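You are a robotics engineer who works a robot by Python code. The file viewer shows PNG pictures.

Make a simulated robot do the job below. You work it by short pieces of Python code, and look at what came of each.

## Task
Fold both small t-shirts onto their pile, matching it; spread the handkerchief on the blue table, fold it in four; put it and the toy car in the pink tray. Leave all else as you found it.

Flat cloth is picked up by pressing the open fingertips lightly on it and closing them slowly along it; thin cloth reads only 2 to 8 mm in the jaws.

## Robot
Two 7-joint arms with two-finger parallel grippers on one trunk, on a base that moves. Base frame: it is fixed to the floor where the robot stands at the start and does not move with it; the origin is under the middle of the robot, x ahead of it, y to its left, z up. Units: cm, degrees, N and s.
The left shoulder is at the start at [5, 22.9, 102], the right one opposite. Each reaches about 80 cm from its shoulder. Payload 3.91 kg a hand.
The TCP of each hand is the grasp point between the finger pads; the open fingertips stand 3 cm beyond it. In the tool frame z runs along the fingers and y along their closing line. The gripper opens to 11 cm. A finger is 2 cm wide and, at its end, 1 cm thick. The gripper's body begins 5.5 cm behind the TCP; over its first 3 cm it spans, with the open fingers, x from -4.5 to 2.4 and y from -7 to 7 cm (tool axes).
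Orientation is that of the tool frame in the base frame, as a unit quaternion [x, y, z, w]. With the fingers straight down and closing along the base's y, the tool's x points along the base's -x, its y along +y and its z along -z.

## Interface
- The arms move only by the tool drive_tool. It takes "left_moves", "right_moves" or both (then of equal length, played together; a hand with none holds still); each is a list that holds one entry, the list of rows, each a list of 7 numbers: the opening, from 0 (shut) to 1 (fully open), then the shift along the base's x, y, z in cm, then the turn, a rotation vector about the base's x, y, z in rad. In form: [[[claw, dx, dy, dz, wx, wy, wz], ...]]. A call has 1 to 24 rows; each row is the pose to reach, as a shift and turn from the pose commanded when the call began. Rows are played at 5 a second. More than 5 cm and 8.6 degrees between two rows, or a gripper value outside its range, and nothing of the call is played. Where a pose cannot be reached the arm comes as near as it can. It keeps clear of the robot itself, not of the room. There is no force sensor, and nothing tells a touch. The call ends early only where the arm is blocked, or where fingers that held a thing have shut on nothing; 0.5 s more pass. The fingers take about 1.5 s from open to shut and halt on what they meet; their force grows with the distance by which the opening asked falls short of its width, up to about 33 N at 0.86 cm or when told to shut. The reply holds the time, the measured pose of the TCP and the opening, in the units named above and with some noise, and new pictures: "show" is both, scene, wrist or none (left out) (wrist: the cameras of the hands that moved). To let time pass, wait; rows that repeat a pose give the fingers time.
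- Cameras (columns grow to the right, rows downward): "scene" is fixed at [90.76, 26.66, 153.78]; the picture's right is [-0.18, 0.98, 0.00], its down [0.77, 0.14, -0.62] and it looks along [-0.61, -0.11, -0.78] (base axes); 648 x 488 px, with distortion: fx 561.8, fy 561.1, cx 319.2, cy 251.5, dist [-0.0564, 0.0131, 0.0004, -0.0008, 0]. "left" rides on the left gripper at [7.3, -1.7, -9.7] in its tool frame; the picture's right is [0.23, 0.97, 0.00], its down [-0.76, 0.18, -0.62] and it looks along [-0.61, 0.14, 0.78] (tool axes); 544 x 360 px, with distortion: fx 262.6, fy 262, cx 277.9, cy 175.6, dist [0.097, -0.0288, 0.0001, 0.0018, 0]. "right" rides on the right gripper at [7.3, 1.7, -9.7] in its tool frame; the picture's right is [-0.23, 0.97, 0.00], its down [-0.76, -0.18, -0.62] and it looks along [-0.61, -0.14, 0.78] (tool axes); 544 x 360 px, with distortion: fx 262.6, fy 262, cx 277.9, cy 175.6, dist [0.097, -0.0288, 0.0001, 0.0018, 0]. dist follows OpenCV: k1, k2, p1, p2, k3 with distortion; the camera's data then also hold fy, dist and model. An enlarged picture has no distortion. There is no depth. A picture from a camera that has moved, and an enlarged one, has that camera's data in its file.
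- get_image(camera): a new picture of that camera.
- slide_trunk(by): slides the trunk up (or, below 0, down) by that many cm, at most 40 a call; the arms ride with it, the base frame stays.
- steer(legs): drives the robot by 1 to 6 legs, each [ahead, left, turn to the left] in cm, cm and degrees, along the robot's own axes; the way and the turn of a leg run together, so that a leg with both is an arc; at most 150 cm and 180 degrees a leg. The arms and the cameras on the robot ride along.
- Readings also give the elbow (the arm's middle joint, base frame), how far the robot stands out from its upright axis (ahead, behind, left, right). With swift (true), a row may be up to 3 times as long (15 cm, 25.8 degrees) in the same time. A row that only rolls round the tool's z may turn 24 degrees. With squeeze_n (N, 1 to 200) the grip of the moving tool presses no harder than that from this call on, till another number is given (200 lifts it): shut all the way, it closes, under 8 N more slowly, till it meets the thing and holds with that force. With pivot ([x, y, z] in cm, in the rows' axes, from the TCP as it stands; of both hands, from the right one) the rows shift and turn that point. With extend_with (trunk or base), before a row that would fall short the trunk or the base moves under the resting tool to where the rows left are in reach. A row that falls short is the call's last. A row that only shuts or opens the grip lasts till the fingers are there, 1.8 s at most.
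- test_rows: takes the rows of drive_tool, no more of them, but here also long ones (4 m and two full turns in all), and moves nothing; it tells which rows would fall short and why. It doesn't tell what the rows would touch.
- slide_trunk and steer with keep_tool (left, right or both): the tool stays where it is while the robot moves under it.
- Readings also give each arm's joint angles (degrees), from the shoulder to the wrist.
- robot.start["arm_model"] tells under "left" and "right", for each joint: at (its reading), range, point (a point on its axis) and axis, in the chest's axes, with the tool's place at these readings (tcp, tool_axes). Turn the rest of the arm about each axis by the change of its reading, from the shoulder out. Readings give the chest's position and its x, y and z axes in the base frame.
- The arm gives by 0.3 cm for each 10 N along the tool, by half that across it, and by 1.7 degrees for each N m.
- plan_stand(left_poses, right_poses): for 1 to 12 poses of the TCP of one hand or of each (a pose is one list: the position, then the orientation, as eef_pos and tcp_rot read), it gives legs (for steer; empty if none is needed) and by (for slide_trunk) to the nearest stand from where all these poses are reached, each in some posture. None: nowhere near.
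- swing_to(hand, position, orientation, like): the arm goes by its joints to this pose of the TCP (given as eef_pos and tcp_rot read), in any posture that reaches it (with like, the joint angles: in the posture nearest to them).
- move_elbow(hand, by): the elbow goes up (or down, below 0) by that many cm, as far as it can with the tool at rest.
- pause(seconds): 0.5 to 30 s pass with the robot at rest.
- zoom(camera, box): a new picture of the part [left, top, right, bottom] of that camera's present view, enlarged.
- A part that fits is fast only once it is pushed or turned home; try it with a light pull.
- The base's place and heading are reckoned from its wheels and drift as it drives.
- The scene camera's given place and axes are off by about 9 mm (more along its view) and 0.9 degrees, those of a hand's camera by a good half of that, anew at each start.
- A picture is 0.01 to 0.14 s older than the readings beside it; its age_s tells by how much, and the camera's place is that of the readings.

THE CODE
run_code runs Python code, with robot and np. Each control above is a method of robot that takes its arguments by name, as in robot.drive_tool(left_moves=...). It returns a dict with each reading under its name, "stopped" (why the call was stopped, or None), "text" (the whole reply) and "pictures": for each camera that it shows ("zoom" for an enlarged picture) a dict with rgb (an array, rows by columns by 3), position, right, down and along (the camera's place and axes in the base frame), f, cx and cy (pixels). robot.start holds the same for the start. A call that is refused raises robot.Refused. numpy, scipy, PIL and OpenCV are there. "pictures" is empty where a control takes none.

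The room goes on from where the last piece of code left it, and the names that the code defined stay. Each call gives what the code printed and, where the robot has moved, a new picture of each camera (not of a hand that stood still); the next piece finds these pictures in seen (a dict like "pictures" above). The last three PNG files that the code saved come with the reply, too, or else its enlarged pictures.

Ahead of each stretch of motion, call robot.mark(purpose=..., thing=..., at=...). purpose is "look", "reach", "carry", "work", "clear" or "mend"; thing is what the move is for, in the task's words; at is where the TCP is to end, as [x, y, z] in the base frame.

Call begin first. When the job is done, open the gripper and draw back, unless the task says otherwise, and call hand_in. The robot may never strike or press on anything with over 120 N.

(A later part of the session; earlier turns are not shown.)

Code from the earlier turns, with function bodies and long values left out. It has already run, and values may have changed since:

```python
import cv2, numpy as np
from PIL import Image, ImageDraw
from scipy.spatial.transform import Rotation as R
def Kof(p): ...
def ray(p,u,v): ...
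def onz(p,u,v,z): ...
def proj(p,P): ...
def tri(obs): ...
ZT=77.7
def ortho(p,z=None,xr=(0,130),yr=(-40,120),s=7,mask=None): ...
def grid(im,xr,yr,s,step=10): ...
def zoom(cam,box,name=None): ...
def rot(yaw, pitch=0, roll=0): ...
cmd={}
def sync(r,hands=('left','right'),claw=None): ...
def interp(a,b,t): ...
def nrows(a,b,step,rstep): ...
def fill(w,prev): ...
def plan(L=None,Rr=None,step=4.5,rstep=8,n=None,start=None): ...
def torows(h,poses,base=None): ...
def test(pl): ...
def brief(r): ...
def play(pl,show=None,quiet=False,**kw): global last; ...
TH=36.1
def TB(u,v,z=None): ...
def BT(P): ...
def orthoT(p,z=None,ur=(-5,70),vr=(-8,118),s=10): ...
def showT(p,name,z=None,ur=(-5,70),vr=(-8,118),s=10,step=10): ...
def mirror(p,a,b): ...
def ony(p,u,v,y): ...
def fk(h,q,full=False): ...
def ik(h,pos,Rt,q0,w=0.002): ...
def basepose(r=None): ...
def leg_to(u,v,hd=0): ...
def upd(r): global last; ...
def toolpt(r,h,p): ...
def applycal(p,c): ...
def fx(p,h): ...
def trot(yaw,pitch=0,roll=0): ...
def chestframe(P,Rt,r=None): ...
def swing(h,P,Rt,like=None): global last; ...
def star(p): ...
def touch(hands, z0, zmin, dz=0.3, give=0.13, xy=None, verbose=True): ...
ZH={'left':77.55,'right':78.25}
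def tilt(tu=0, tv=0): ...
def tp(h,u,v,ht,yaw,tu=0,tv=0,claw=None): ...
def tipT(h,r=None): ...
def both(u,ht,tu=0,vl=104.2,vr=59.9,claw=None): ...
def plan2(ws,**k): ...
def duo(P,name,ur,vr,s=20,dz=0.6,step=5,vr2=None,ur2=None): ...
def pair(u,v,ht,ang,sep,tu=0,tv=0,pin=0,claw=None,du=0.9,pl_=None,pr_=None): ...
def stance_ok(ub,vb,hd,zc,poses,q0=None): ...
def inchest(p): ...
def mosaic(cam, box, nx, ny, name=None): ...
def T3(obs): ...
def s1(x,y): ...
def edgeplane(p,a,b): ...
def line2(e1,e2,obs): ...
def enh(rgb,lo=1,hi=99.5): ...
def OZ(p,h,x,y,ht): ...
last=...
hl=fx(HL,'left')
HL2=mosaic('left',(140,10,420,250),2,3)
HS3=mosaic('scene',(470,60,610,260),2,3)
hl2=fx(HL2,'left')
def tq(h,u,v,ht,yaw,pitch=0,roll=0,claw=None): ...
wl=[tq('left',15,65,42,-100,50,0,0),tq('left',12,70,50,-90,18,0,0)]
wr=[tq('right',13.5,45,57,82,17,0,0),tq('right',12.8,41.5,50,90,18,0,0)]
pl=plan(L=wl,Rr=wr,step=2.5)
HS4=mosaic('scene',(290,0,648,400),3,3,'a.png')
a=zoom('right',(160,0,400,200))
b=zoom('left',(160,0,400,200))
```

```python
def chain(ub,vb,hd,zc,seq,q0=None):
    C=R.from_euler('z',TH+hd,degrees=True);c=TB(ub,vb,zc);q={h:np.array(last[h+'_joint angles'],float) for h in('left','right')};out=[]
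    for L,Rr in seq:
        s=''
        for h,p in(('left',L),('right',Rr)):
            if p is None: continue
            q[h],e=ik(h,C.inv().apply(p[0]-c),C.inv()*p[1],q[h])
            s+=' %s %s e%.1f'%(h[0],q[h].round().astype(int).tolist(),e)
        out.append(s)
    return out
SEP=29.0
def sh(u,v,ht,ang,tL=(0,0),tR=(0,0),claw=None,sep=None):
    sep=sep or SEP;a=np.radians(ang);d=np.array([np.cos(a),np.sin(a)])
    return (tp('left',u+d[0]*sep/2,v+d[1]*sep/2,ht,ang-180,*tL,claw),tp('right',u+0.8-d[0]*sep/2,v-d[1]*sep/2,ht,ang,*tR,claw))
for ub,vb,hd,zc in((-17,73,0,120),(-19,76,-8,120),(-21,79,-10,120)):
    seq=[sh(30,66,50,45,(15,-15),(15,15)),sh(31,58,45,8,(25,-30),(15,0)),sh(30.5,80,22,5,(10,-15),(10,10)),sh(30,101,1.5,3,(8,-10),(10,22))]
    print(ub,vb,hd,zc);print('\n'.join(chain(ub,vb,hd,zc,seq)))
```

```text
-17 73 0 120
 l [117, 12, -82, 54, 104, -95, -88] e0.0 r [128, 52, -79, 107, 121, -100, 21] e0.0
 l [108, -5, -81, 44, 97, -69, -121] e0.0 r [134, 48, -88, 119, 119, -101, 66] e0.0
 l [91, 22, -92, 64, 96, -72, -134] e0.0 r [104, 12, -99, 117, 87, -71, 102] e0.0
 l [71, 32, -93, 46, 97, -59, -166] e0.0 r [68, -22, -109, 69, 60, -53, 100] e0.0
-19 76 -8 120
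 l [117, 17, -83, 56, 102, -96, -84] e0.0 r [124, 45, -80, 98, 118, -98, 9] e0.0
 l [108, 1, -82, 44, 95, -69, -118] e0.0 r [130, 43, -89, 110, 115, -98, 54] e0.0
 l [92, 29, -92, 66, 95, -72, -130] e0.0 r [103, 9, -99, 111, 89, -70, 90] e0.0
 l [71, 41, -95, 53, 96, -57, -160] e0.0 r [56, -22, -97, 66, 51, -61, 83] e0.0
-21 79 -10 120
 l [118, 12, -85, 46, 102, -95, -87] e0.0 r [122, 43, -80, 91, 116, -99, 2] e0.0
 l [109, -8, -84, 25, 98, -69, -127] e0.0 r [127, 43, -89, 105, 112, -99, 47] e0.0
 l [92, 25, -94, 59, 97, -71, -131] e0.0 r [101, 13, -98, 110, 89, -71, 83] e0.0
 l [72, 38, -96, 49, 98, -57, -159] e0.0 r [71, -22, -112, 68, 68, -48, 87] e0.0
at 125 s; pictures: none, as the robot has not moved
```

```python
def layseq(c,ang,L=44.0,h0=44.0):
    a=np.radians(ang+90);ax=np.array([np.cos(a),np.sin(a)]);c=np.array(c,float)
    p0=c-ax*L;p1=c-ax*L/2
    return [sh(30,66,50,45,(15,-15),(15,15)),sh(*p0,h0,ang,(32,-28),(18,0)),sh(*p1,h0/2+0.5,ang,(15,-15),(8,5)),sh(*c,1.2,ang,(8,-10),(5,15))]
for ub,vb,hd,zc,c,ang in((-18,77,-3,126,(26.5,99.5),12),(-19,78,0,126,(26.5,99.5),12),(-19,78,0,118,(26.5,99.5),12)):
    print(ub,vb,hd,zc);print('\n'.join(chain(ub,vb,hd,zc,layseq(c,ang))))
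# size of the hanging shirt from the scene picture, on the plane of the hands
def onu(p,x,y,u):
    o,r_=ray(p,x,y);a=np.radians(TH);n=np.array([np.cos(a),np.sin(a),0]);t=(u-BT(o)[0])/(r_@n);q=BT(o+t*r_);q[2]-=ZT;return q.round(1)
for n,xy in dict(tipR=(375,205),hemR=(285,1015),hem2=(385,988),hem3=(560,895),hem4=(735,795),pitL=(1000,310),star=(700,355),pitR=(335,490)).items(): print(n,onu(HS4,*xy,12.6))
```

```text
-18 77 -3 126
 l [112, 14, -84, 62, 101, -89, -81] e0.0 r [119, 58, -79, 113, 115, -95, 14] e0.0
 l [102, -13, -87, 29, 92, -58, -121] e0.0 r [118, 56, -88, 119, 101, -96, 49] e0.0
 l [89, 21, -99, 66, 91, -60, -120] e0.0 r [91, 21, -98, 118, 79, -78, 84] e0.0
 l [67, 36, -100, 54, 96, -49, -149] e0.0 r [61, -16, -111, 73, 59, -56, 86] e0.0
-19 78 0 126
 l [112, 6, -85, 51, 102, -88, -86] e0.0 r [119, 62, -79, 113, 114, -97, 12] e0.0
 l [102, -22, -90, 17, 99, -55, -129] e1.3 r [117, 61, -87, 120, 100, -98, 47] e0.0
 l [90, 12, -102, 56, 98, -59, -125] e0.0 r [90, 26, -97, 120, 78, -80, 83] e0.0
 l [68, 27, -103, 44, 101, -50, -154] e0.0 r [61, -10, -109, 76, 57, -57, 87] e0.0
-19 78 0 118
 l [120, -5, -84, 27, 106, -97, -97] e0.0 r [128, 55, -78, 99, 119, -105, 11] e0.0
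 l [110, -22, -90, 15, 104, -58, -129] e2.7 r [127, 56, -86, 109, 107, -105, 44] e0.0
 l [99, 12, -102, 57, 104, -65, -125] e0.0 r [103, 26, -95, 120, 93, -81, 81] e0.0
 l [80, 34, -109, 60, 102, -54, -145] e0.0 r [75, -10, -109, 87, 66, -60, 93] e0.0
tipR [12.6 42.3 49.7]
hemR [12.6 42.2  4.1]
hem2 [12.6 48.1  2.4]
hem3 [12.6 58.5  4.4]
hem4 [12.6 68.9  7.1]
pitL [12.6 72.  36.8]
star [12.6 56.6 39.7]
pitR [12.6 42.  39.1]
at 125 s; pictures: none, as the robot has not moved
```

```python
robot.mark(purpose='carry',thing='yellow t-shirt',at=list(TB(26,84,130)))
r=robot.steer(legs=[leg_to(-18,75,-5)]);upd(r);print(tipT('left'),tipT('right'))
ANG=8;cF=np.array([27.5,100.0]);ax=np.array([np.cos(np.radians(ANG+90)),np.sin(np.radians(ANG+90))])
p0=cF-ax*44.5
w_turn=[sh(28,67,50,62,(10,-18),(10,17)),sh(31,62,49,35,(22,-24),(15,10)),sh(*p0,46.5,ANG,(32,-28),(18,0))]
w_lay=[sh(*(cF-ax*22.5),23,ANG,(15,-15),(8,5)),sh(*(cF-ax*4),4.3,ANG,(8,-10),(5,12)),sh(*cF,1.2,ANG,(8,-10),(5,12))]
r=test(plan2(w_turn+w_lay,step=3))
```

```text
t 126.9 stopped None
  left [34.93, 66.69, 130.38] cmd [ 34.93  66.69 130.38] open 0.25 q [111.4, 40.8, -77.5, 95.0, 118.6, -98.2, -26.8] el [7.2, 83.32, 135.6]
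  right [51.45, 41.28, 131.09] cmd [ 51.45  41.28 131.09] open 0.22 q [112.3, 44.8, -78.4, 92.1, 119.5, -101.0, -33.2] el [50.11, 9.89, 135.39]
  chest [5.0, 33.11, 126.18] base [5.0, 32.63, 31.3]
  base in table frame [-18.6  74.8] -4.8
[25.62 83.81 49.98] [24.13 55.4  49.99]
right hand would fall short: row 24 (row 24: the arm would meet the robot's body; short by 2.2 cm and 0.0 degrees; the last pose is in reach with the trunk moved by -10.0 cm; with extend_with the robot looks for a place from which the rows are in reach)
at 127 s; pictures: scene, right, left
```

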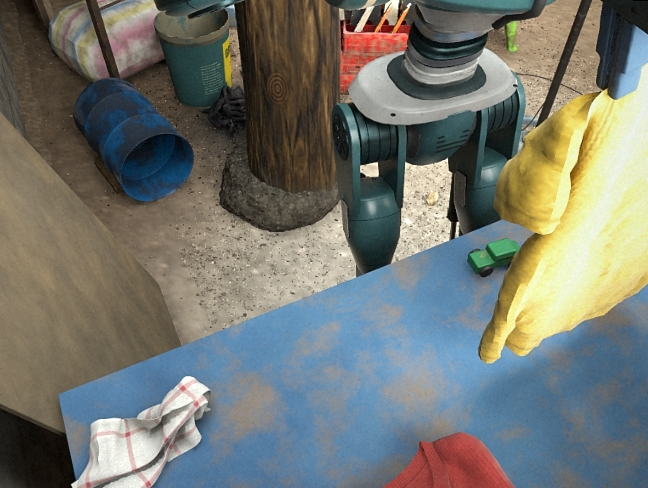

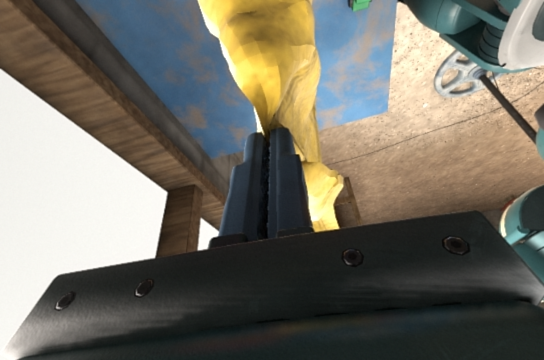

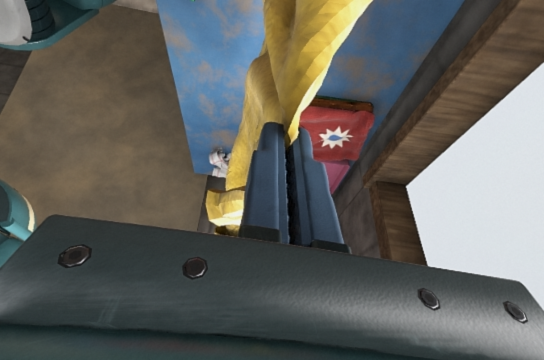

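```python
for tR in((5,20),(0,25),(-5,22)):
    w_lay=[sh(*(cF-ax*22.5),23,ANG,(15,-15),(8,5)),sh(*(cF-ax*4),4.3,ANG,(8,-10),(tR[0],tR[1]-3)),sh(*cF,1.2,ANG,(8,-10),tR)]
    print(tR);r=test(plan2(w_turn+w_lay,step=3))
```

```text
(5, 20)
every row is in reach
(0, 25)
every row is in reach
(-5, 22)
every row is in reach
at 129 s; pictures: scene
```

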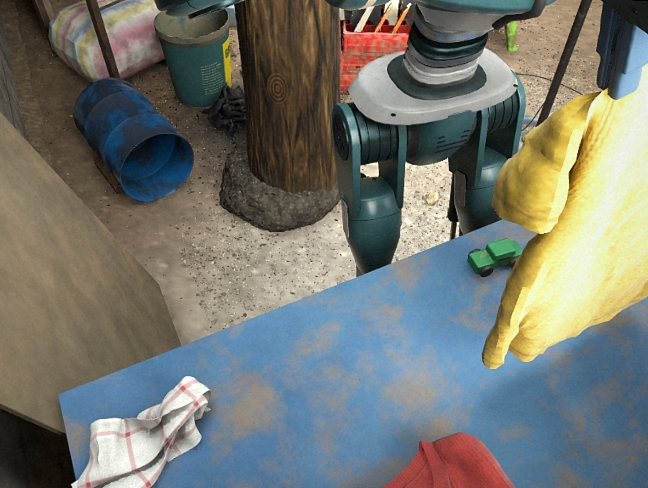

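```python
print(tipT('left'),tipT('right'))
w_lay=[sh(*(cF-ax*22.5),23,ANG,(15,-15),(8,5)),sh(*(cF-ax*4),4.3,ANG,(8,-10),(5,18)),sh(*cF,1.2,ANG,(8,-10),(5,21))]
robot.mark(purpose='work',thing='yellow t-shirt',at=list(w_turn[-1][0][0]))
r=play(plan2(w_turn,step=2.2,rstep=6),show='both')
print(tipT('left'),tipT('right'))
```

```text
[25.62 83.81 49.98] [24.13 55.4  49.99]
t 134.0 stopped None
  left [66.65, 58.47, 126.33] cmd [ 66.76  58.42 126.26] open 0.25 q [102.3, -5.6, -81.3, 42.2, 83.0, -62.5, -116.7] el [25.5, 66.6, 132.89]
  right [47.8, 37.95, 127.64] cmd [ 47.85  37.98 127.6 ] open 0.22 q [123.3, 50.9, -88.2, 118.6, 105.7, -95.7, 56.2] el [48.01, 5.88, 137.8]
  chest [5.02, 33.18, 126.13] base [5.0, 32.67, 31.3]
[48.   58.06 46.58] [20.08 53.93 46.54]
at 134 s; pictures: scene, right, left
```

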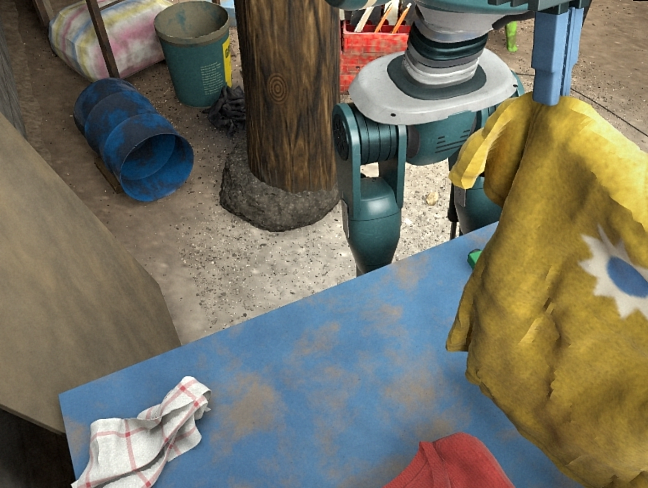

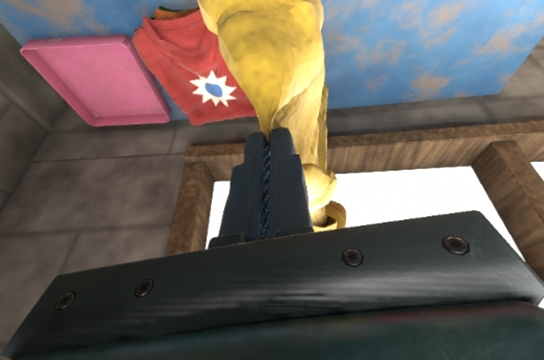

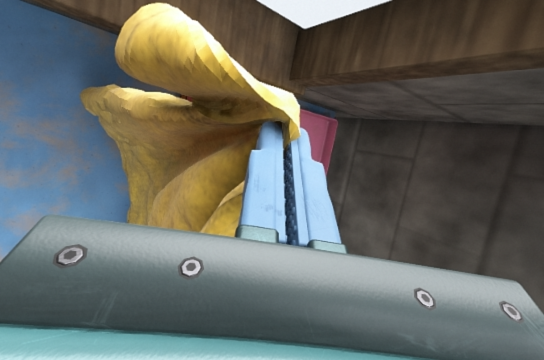

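```python
robot.mark(purpose='work',thing='yellow t-shirt',at=list(w_lay[-1][0][0]))
r=play(plan2(w_lay,step=[2.8,2.8,1.6]),show='both');P=r['pictures']
print(tipT('left'),tipT('right'))
showT(P['scene'],'a.png',ur=(-3,50),vr=(45,112),s=14,step=5)
```

```text
t 140.9 stopped None
  left [37.08, 90.49, 81.69] cmd [37.17 90.37 81.68] open 0.25 q [62.9, 37.1, -91.4, 50.0, 92.3, -51.9, -157.1] el [8.21, 82.02, 114.3]
  right [18.03, 69.48, 82.22] cmd [18.06 69.46 82.24] open 0.22 q [58.6, -19.6, -110.6, 64.7, 59.8, -49.7, 84.3] el [35.42, 39.11, 110.7]
  chest [5.03, 33.21, 126.13] base [5.0, 32.67, 31.3]
[ 41.86 102.19   1.21] [13.93 98.    1.18]
at 141 s; pictures: scene, right, left, a.png
```

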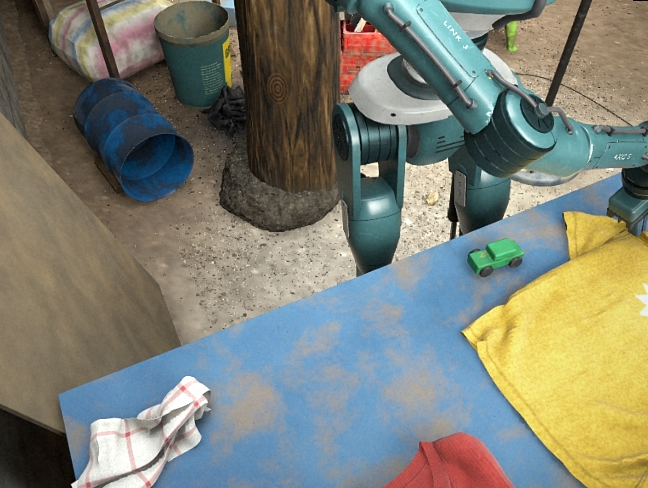

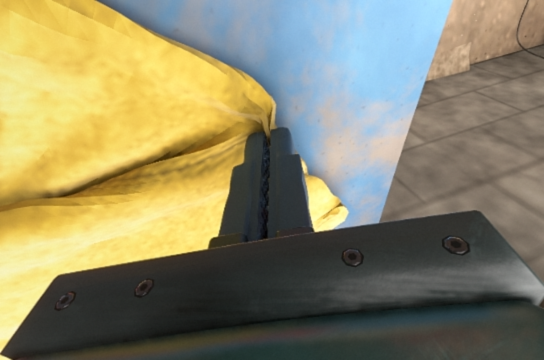

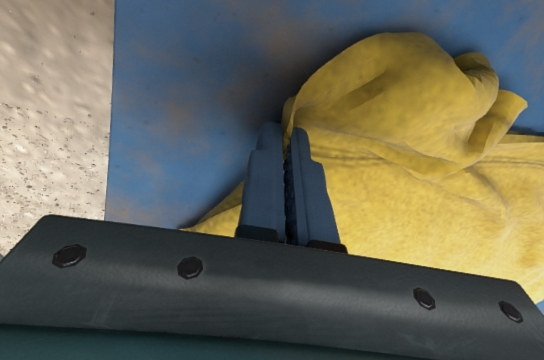

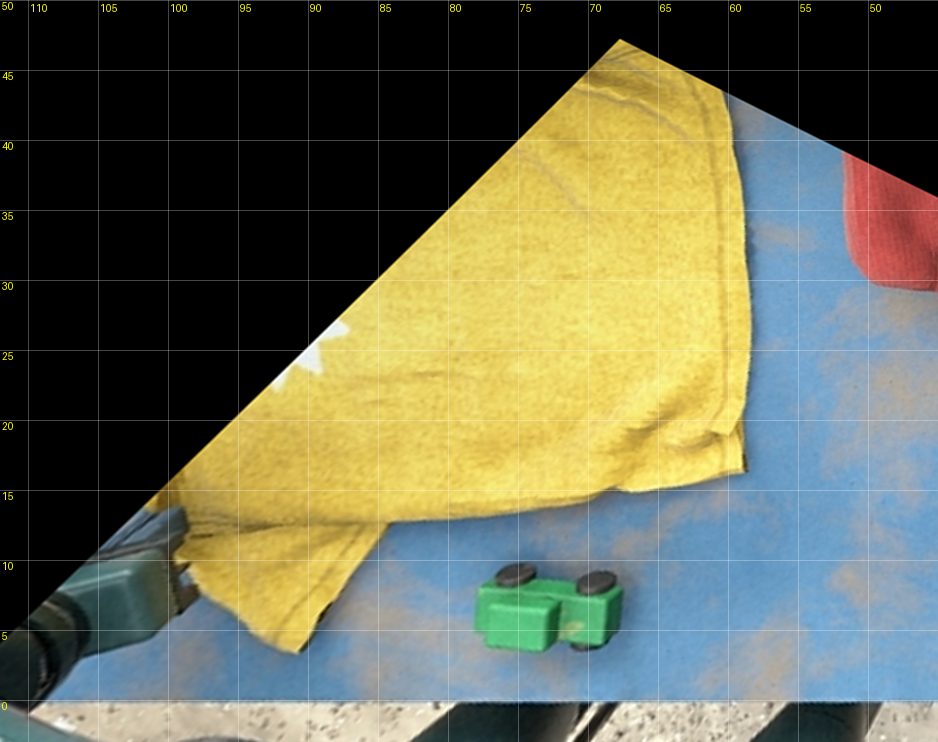

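```python
ws=[sh(*(cF+ax*0.3),1.8,ANG,(8,-10),(5,21),claw=0.25),sh(*(cF+ax*0.3),7,ANG,(8,-10),(5,21),claw=0.3),
    (tp('left',34,104,17,-135,5,-5,0.4),tp('right',18,80,17,40,0,8,0.4)),
    (tp('left',29,105,27,-90,0,3,0.42),tp('right',29,56,27,90,0,-3,0.42))]
pl=plan2(ws,step=[2,2.5,4.5,4.5]);r=test(pl)
robot.mark(purpose='clear',thing='yellow t-shirt',at=list(ws[-1][0][0]))
r=play(pl,show='both');P=r['pictures']
duo(P,'a.png',(-3,62),(66,114),s=14,dz=0.4,vr2=(48,96))
showT(P['scene'],'b.png',ur=(-3,50),vr=(45,112),s=14,step=5)
```

```text
every row is in reach
t 148.4 stopped None
  left [25.62, 85.02, 107.57] cmd [ 25.76  84.9  107.55] open 4.51 q [91.6, 64.5, -91.3, 103.8, 88.5, -92.3, -45.7] el [-3.71, 86.41, 126.49]
  right [54.37, 45.51, 108.21] cmd [ 54.44  45.56 108.25] open 4.73 q [97.4, 34.5, -98.1, 94.5, 93.9, -88.1, -35.6] el [52.12, 16.4, 129.29]
  chest [5.03, 33.2, 126.14] base [5.0, 32.67, 31.3]
at 148 s; pictures: scene, right, left, a.png, b.png
```

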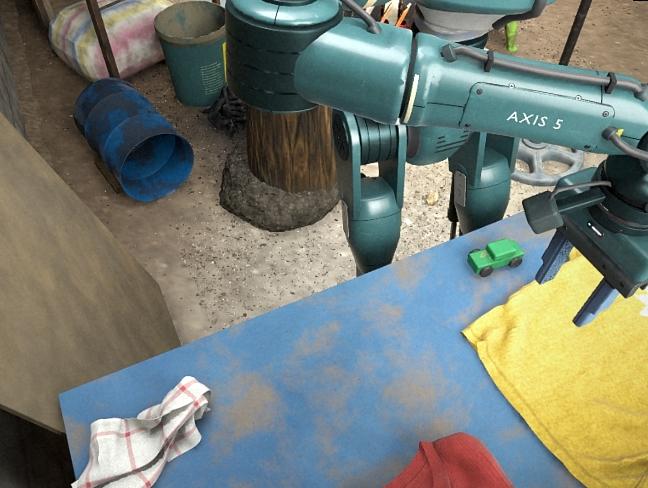

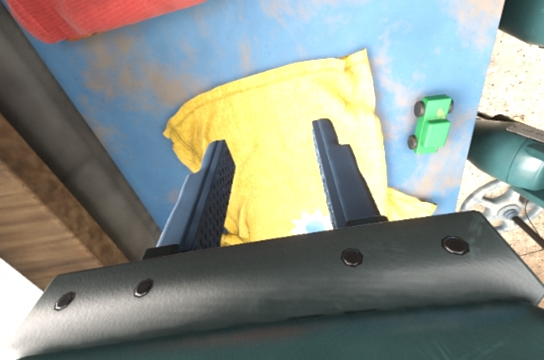

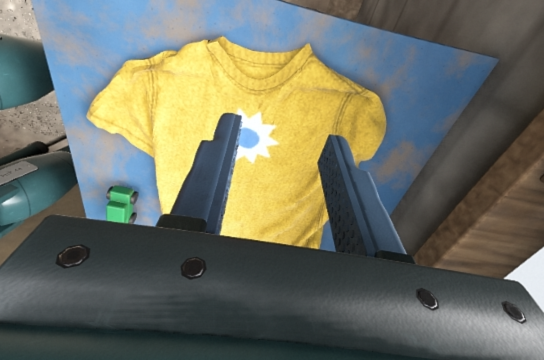

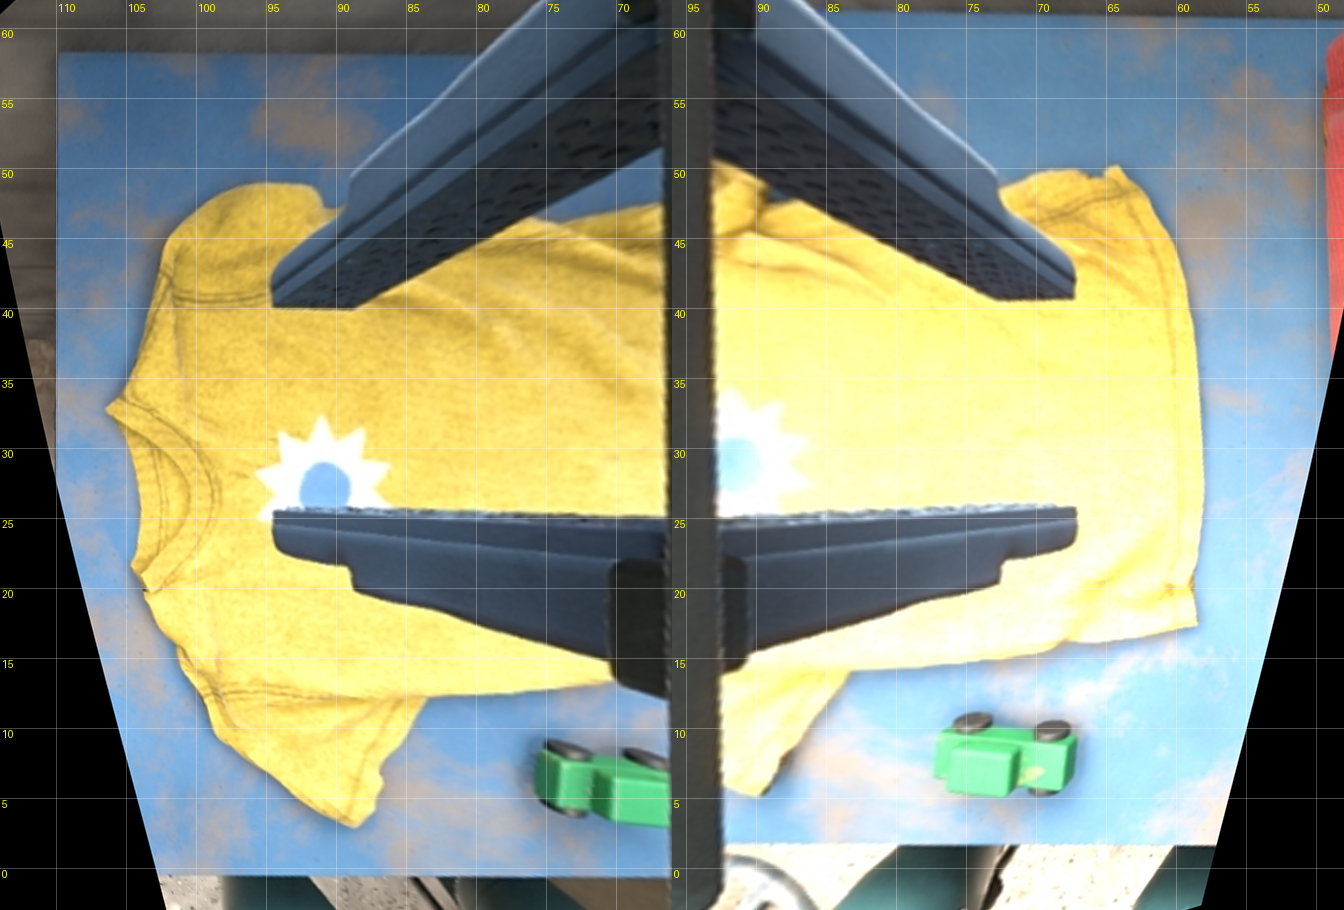

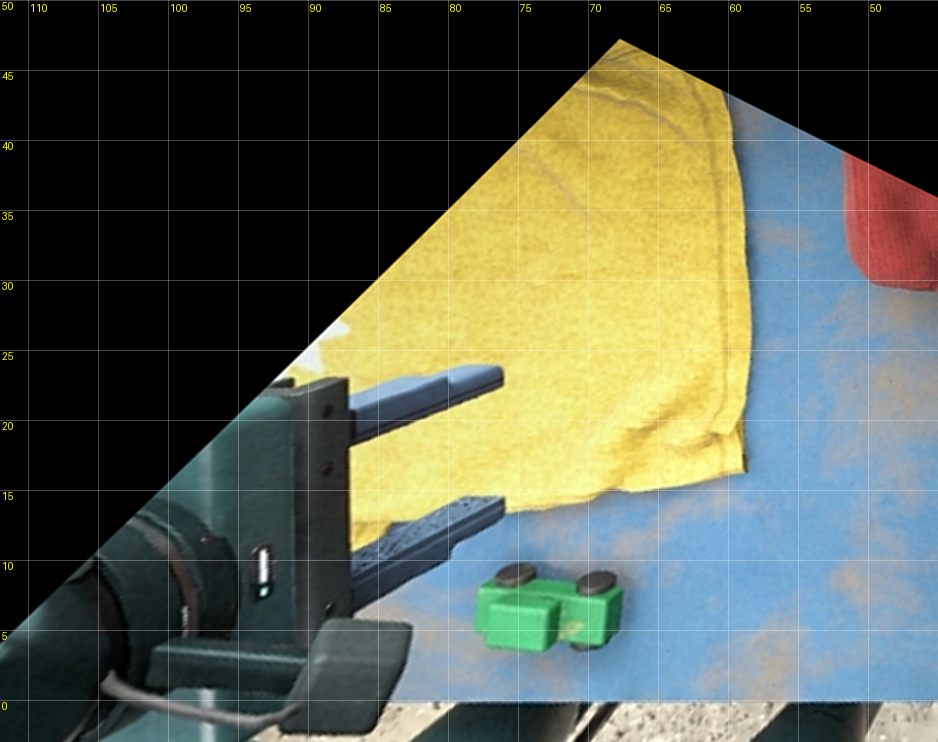

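```python
YA=mosaic('left',(75,20,400,200),3,2,'a.png')
YB=mosaic('right',(150,35,450,250),3,2,'b.png')
YC=mosaic('scene',(450,270,610,488),2,3,'c.png')
```

```text
at 148 s; pictures: a.png, b.png, c.png
```

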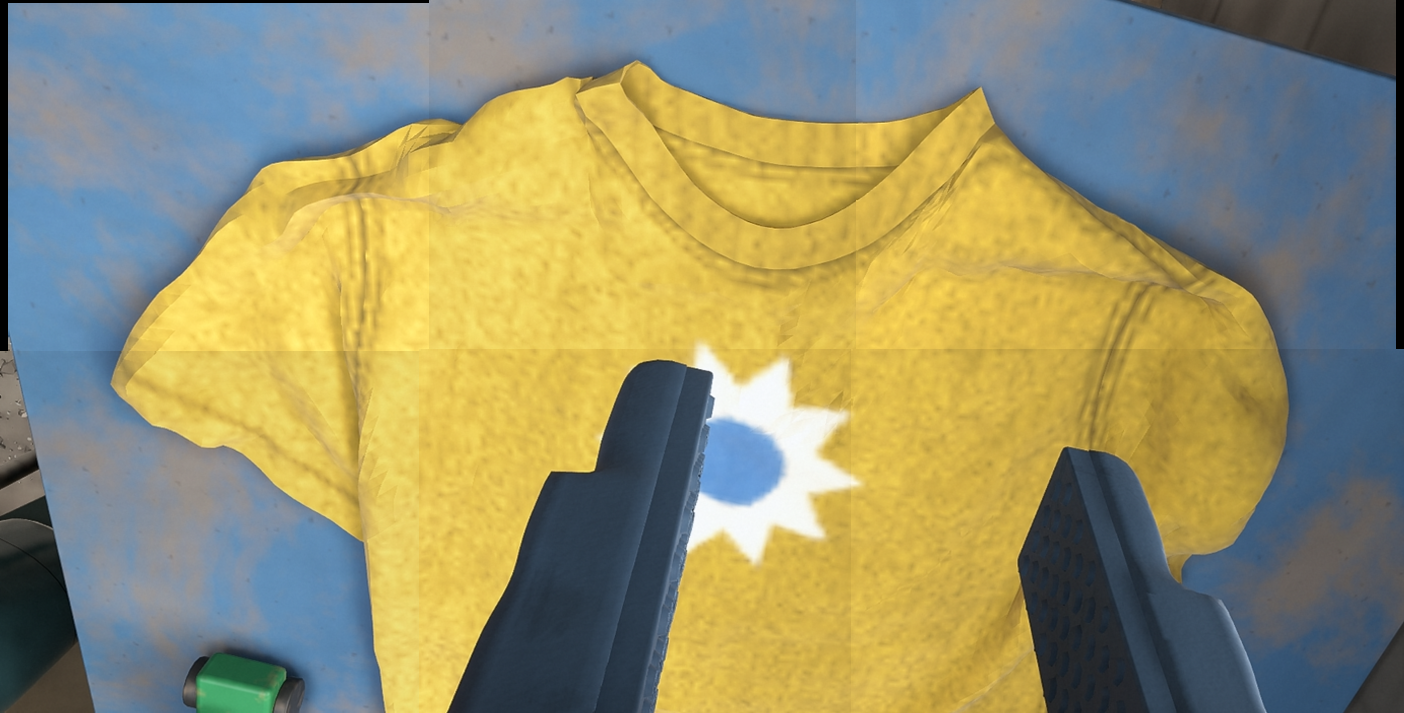

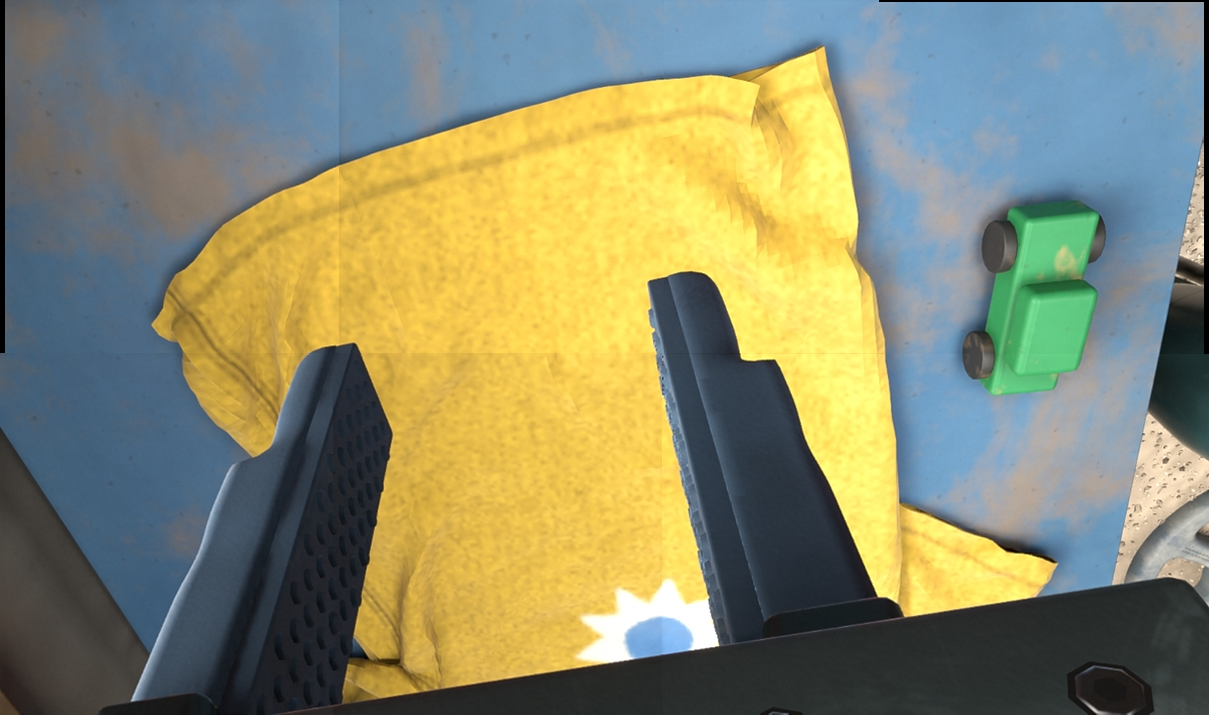

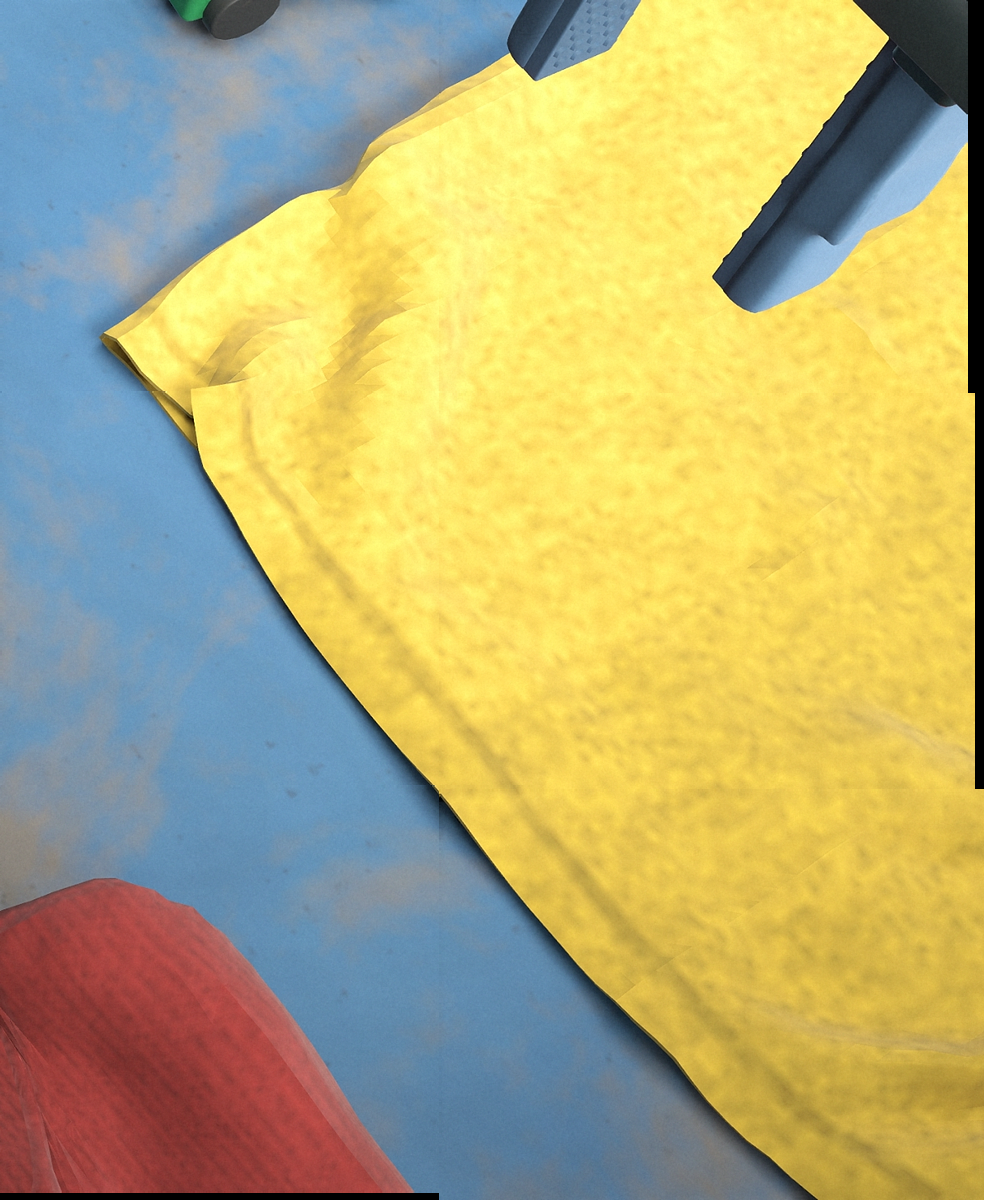

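```python
def trunk(by,**k):
    global last
    r=robot.slide_trunk(by=by,**k);last=r
    if r['stopped']: print(r['text']);sync(r)
    elif 'keep_tool' not in k:
        for h in cmd: cmd[h]=(cmd[h][0]+[0,0,by],cmd[h][1],cmd[h][2])
    return r
robot.mark(purpose='reach',thing='yellow t-shirt',at=list(TB(17.3,100.3,84)))
r=trunk(-11)
pl=plan(L=[tp('left',17.3,100.3,4,-85,claw=0.41)],Rr=[tp('right',23.3,60.7,4,95,claw=0.38)],step=3)
r=play(pl,show='both');P=r['pictures']
duo(P,'a.png',(5,40),(85,112),s=24,dz=0.4,vr2=(52,79))
b=zoom('right',(130,40,430,200),'b.png')
```

```text
t 152.1 stopped None
  left [18.88, 74.36, 84.53] cmd [18.98 74.33 84.55] open 4.51 q [77.0, 70.6, -100.7, 126.6, 72.3, -74.8, -21.2] el [-7.41, 85.92, 112.1]
  right [47.01, 45.87, 85.22] cmd [47.16 45.87 85.25] open 4.13 q [86.1, 32.3, -105.5, 103.6, 82.6, -73.8, -27.1] el [52.1, 17.5, 112.91]
  chest [5.0, 33.2, 115.22] base [5.0, 32.67, 31.3]
at 152 s; pictures: scene, right, left, a.png, b.png
```

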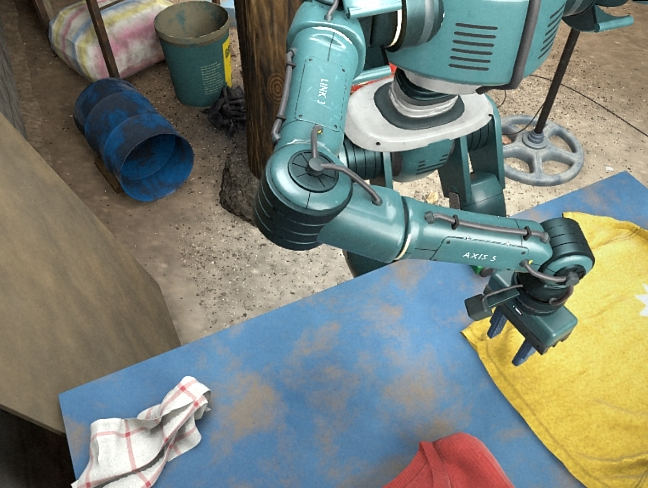

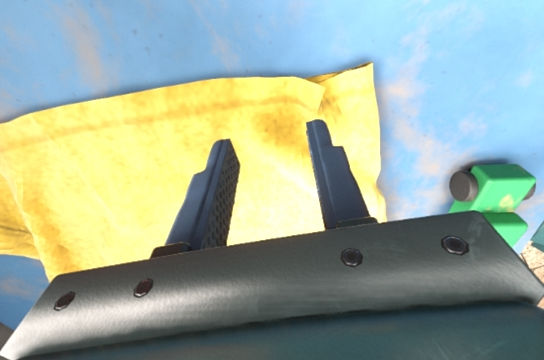

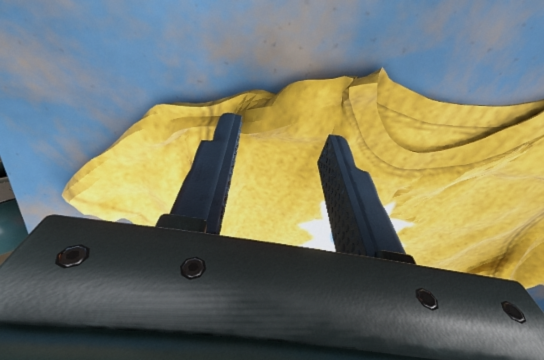

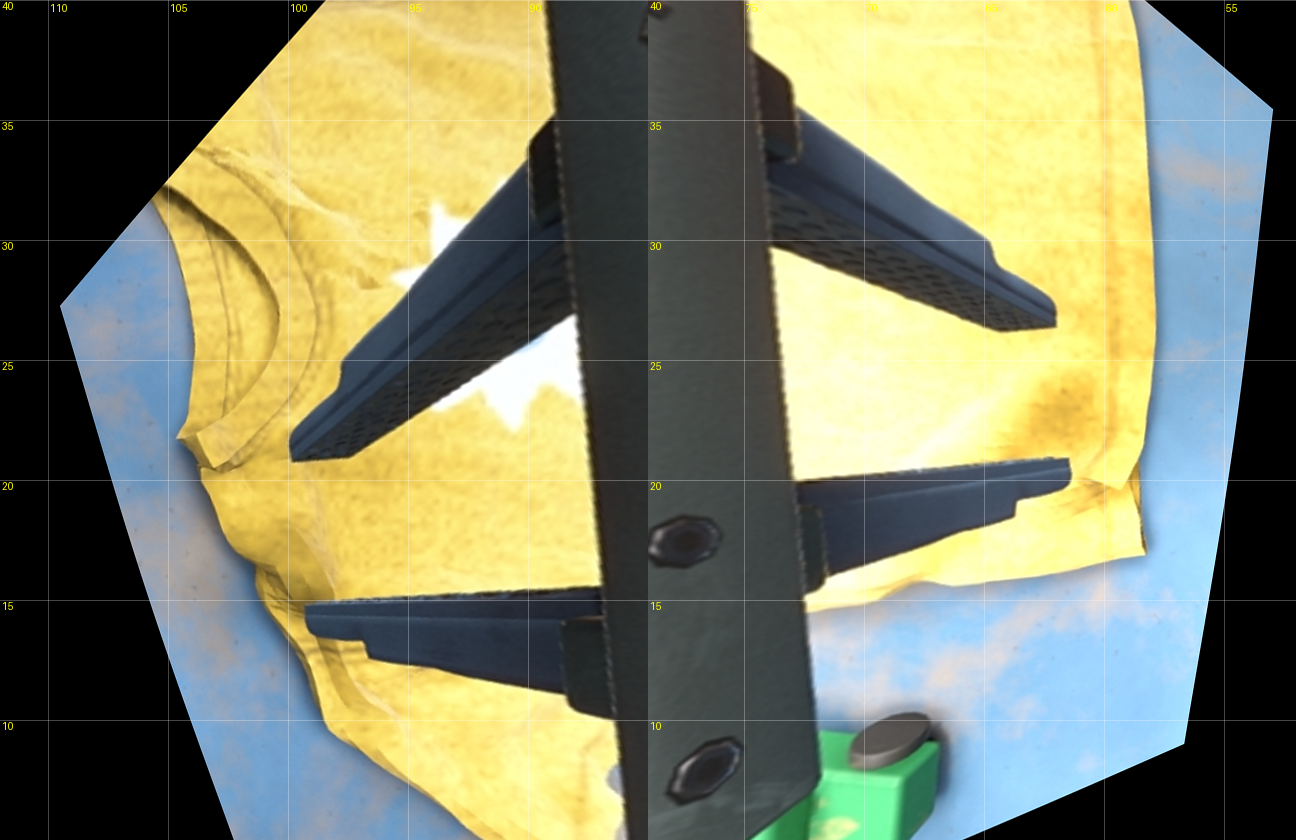

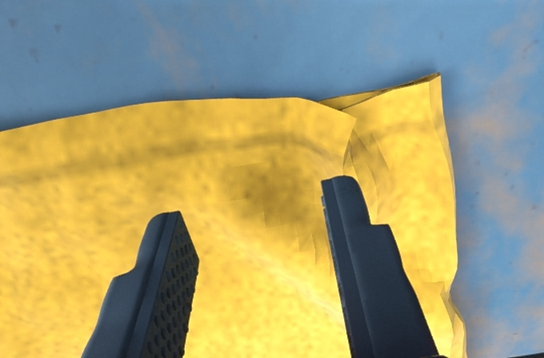

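```python
robot.mark(purpose='reach',thing='yellow t-shirt',at=list(TB(17.2,99.9,80.6)))
r=touch(['left','right'],{'left':80.7,'right':81.3},{'left':79.9,'right':80.5},dz=0.25,give=0.15,xy={'left':TB(17.2,99.9),'right':TB(23.3,60.4)})
robot.mark(purpose='work',thing='yellow t-shirt',at=list(cmd['left'][0]))
r=play(plan(L=[(None,None,0)],Rr=[(None,None,0)],n=[4]),show='both')
a=zoom('right',(190,60,400,190));b=zoom('left',(170,60,380,190))
Image.fromarray(np.hstack([a['rgb'],b['rgb']])).save('a.png')
c=zoom('scene',(455,305,555,385),'b.png')
```

```text
left cmd 80.7 give 0.14
right cmd 81.3 give 0.19
left cmd 80.45 give 0.36
t 160.7 stopped None
  left [19.05, 73.99, 80.81] cmd [19.14 73.95 80.45] open 0.44 q [72.1, 68.1, -102.4, 123.3, 67.5, -69.7, -20.5] el [-6.37, 85.89, 110.72]
  right [47.2, 45.6, 81.5] cmd [47.34 45.63 81.3 ] open 0.36 q [82.0, 31.7, -107.1, 100.9, 78.6, -70.4, -27.7] el [51.9, 17.72, 110.81]
  chest [4.94, 33.15, 115.22] base [5.0, 32.67, 31.3]
at 161 s; pictures: scene, right, left, a.png, b.png
```

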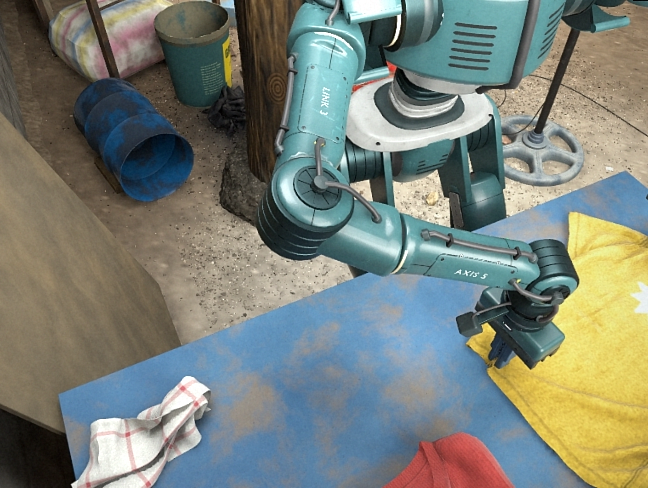

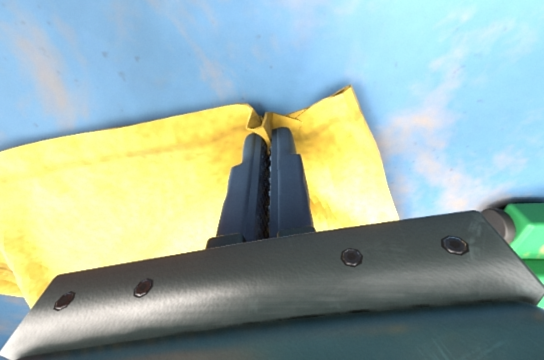

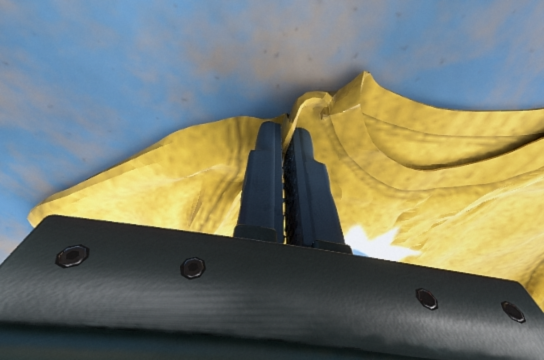

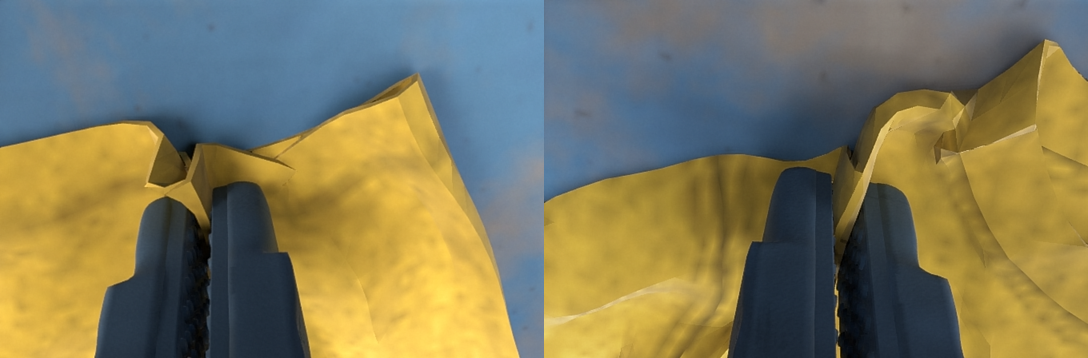

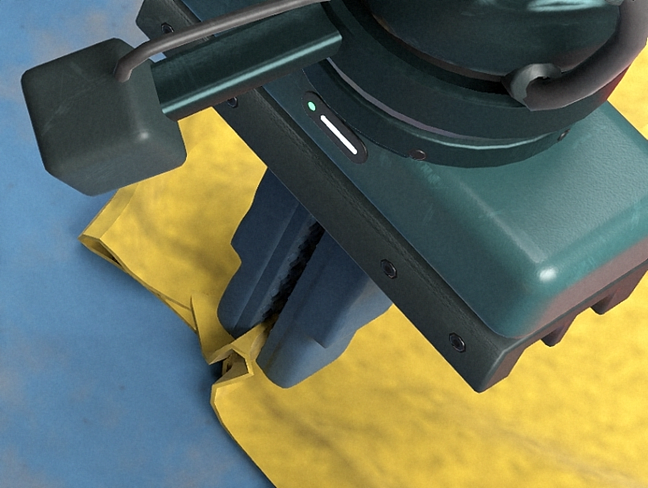

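```python
DU=1.3
def bothY(u,ht,tu=0,vl=101.5,vr=61.0,claw=None): return both(u,ht,tu,vl,vr,claw)
ws=[(tp('left',17.4,100.2,5,-85,claw=0),tp('right',23.2,60.2,5,95,claw=0)),bothY(21,28),bothY(18.5,39)]
r=test(plan2(ws+[bothY(38.5,18),bothY(19.5,1.3,30)]))
robot.mark(purpose='work',thing='yellow t-shirt',at=list(ws[-1][0][0]))
r=play(plan2(ws,step=[2,3.3,2]),show='both');P=r['pictures']
a=zoom('right',(190,0,370,180));b=zoom('left',(190,0,370,180))
Image.fromarray(np.hstack([a['rgb'],b['rgb']])).save('a.png')
c=zoom('scene',(440,70,648,330),'b.png')
```

```text
every row is in reach
t 164.8 stopped None
  left [19.12, 76.18, 119.59] cmd [ 19.24  76.01 119.55] open 0.42 q [129.2, 63.8, -90.7, 110.2, 120.4, -115.1, -31.8] el [-6.31, 84.6, 124.9]
  right [44.05, 44.05, 120.17] cmd [ 44.16  44.05 120.25] open 0.33 q [124.6, 31.8, -89.0, 97.4, 122.3, -104.2, -25.1] el [47.99, 15.4, 130.7]
  chest [4.99, 33.2, 115.11] base [5.0, 32.67, 31.3]
at 165 s; pictures: scene, right, left, a.png, b.png
```

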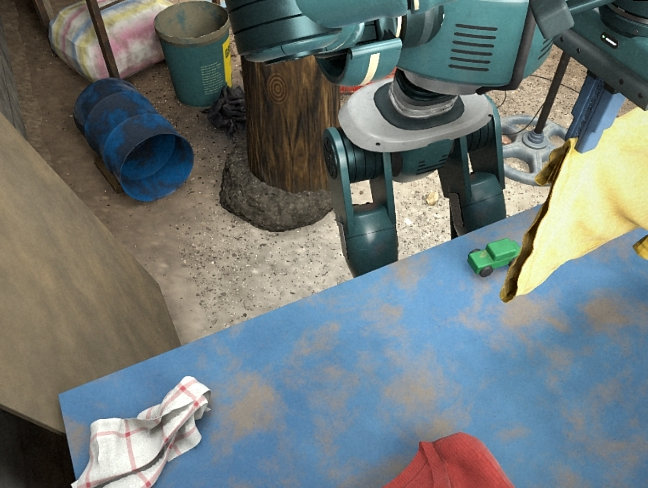

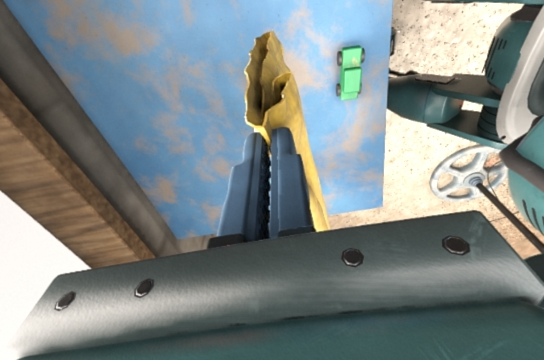

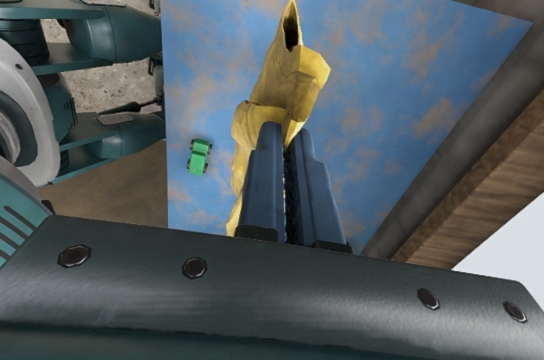

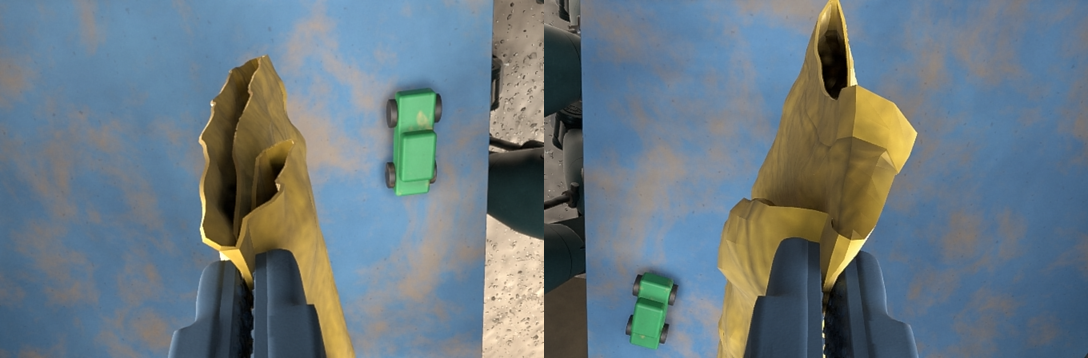

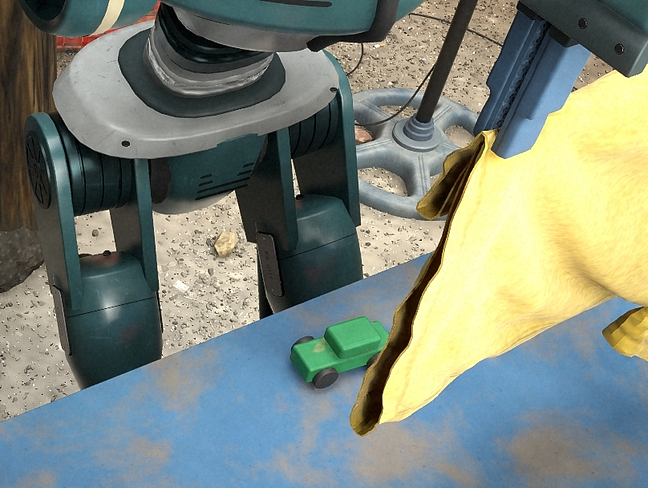

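```python
rr=fx(P['right'],'right')
print('hem corner',T3([(P['scene'],505,301),(rr,272,32)]),'flap',T3([(P['scene'],540,185),(rr,289,73)]),'tip',T3([(P['scene'],582,150),(rr,267,135)]))
ws=[bothY(38.5,18.3)]
robot.mark(purpose='work',thing='yellow t-shirt',at=list(ws[0][0][0]))
r=play(plan2(ws,step=2.5),show='both');P=r['pictures']
duo(P,'a.png',(12,50),(72,112),s=16,dz=0.4,vr2=(50,90))
```

```text
hem corner (array([20. , 60.4, 12.6]), array([0.07, 0.07])) flap (array([18.3, 59.5, 33.5]), array([0.28, 0.28])) tip (array([20.1, 61. , 39.1]), array([0.47, 0.47]))
t 168.5 stopped None
  left [35.27, 87.89, 98.78] cmd [35.4  87.8  98.85] open 0.42 q [100.1, 47.0, -101.3, 77.9, 97.2, -87.7, -54.9] el [5.4, 85.19, 118.7]
  right [60.24, 55.8, 99.48] cmd [60.32 55.84 99.55] open 0.33 q [98.4, 13.3, -100.1, 56.6, 101.0, -87.5, -52.7] el [49.79, 27.5, 119.3]
  chest [4.99, 33.19, 115.16] base [4.99, 32.67, 31.3]
at 169 s; pictures: scene, right, left, a.png
```

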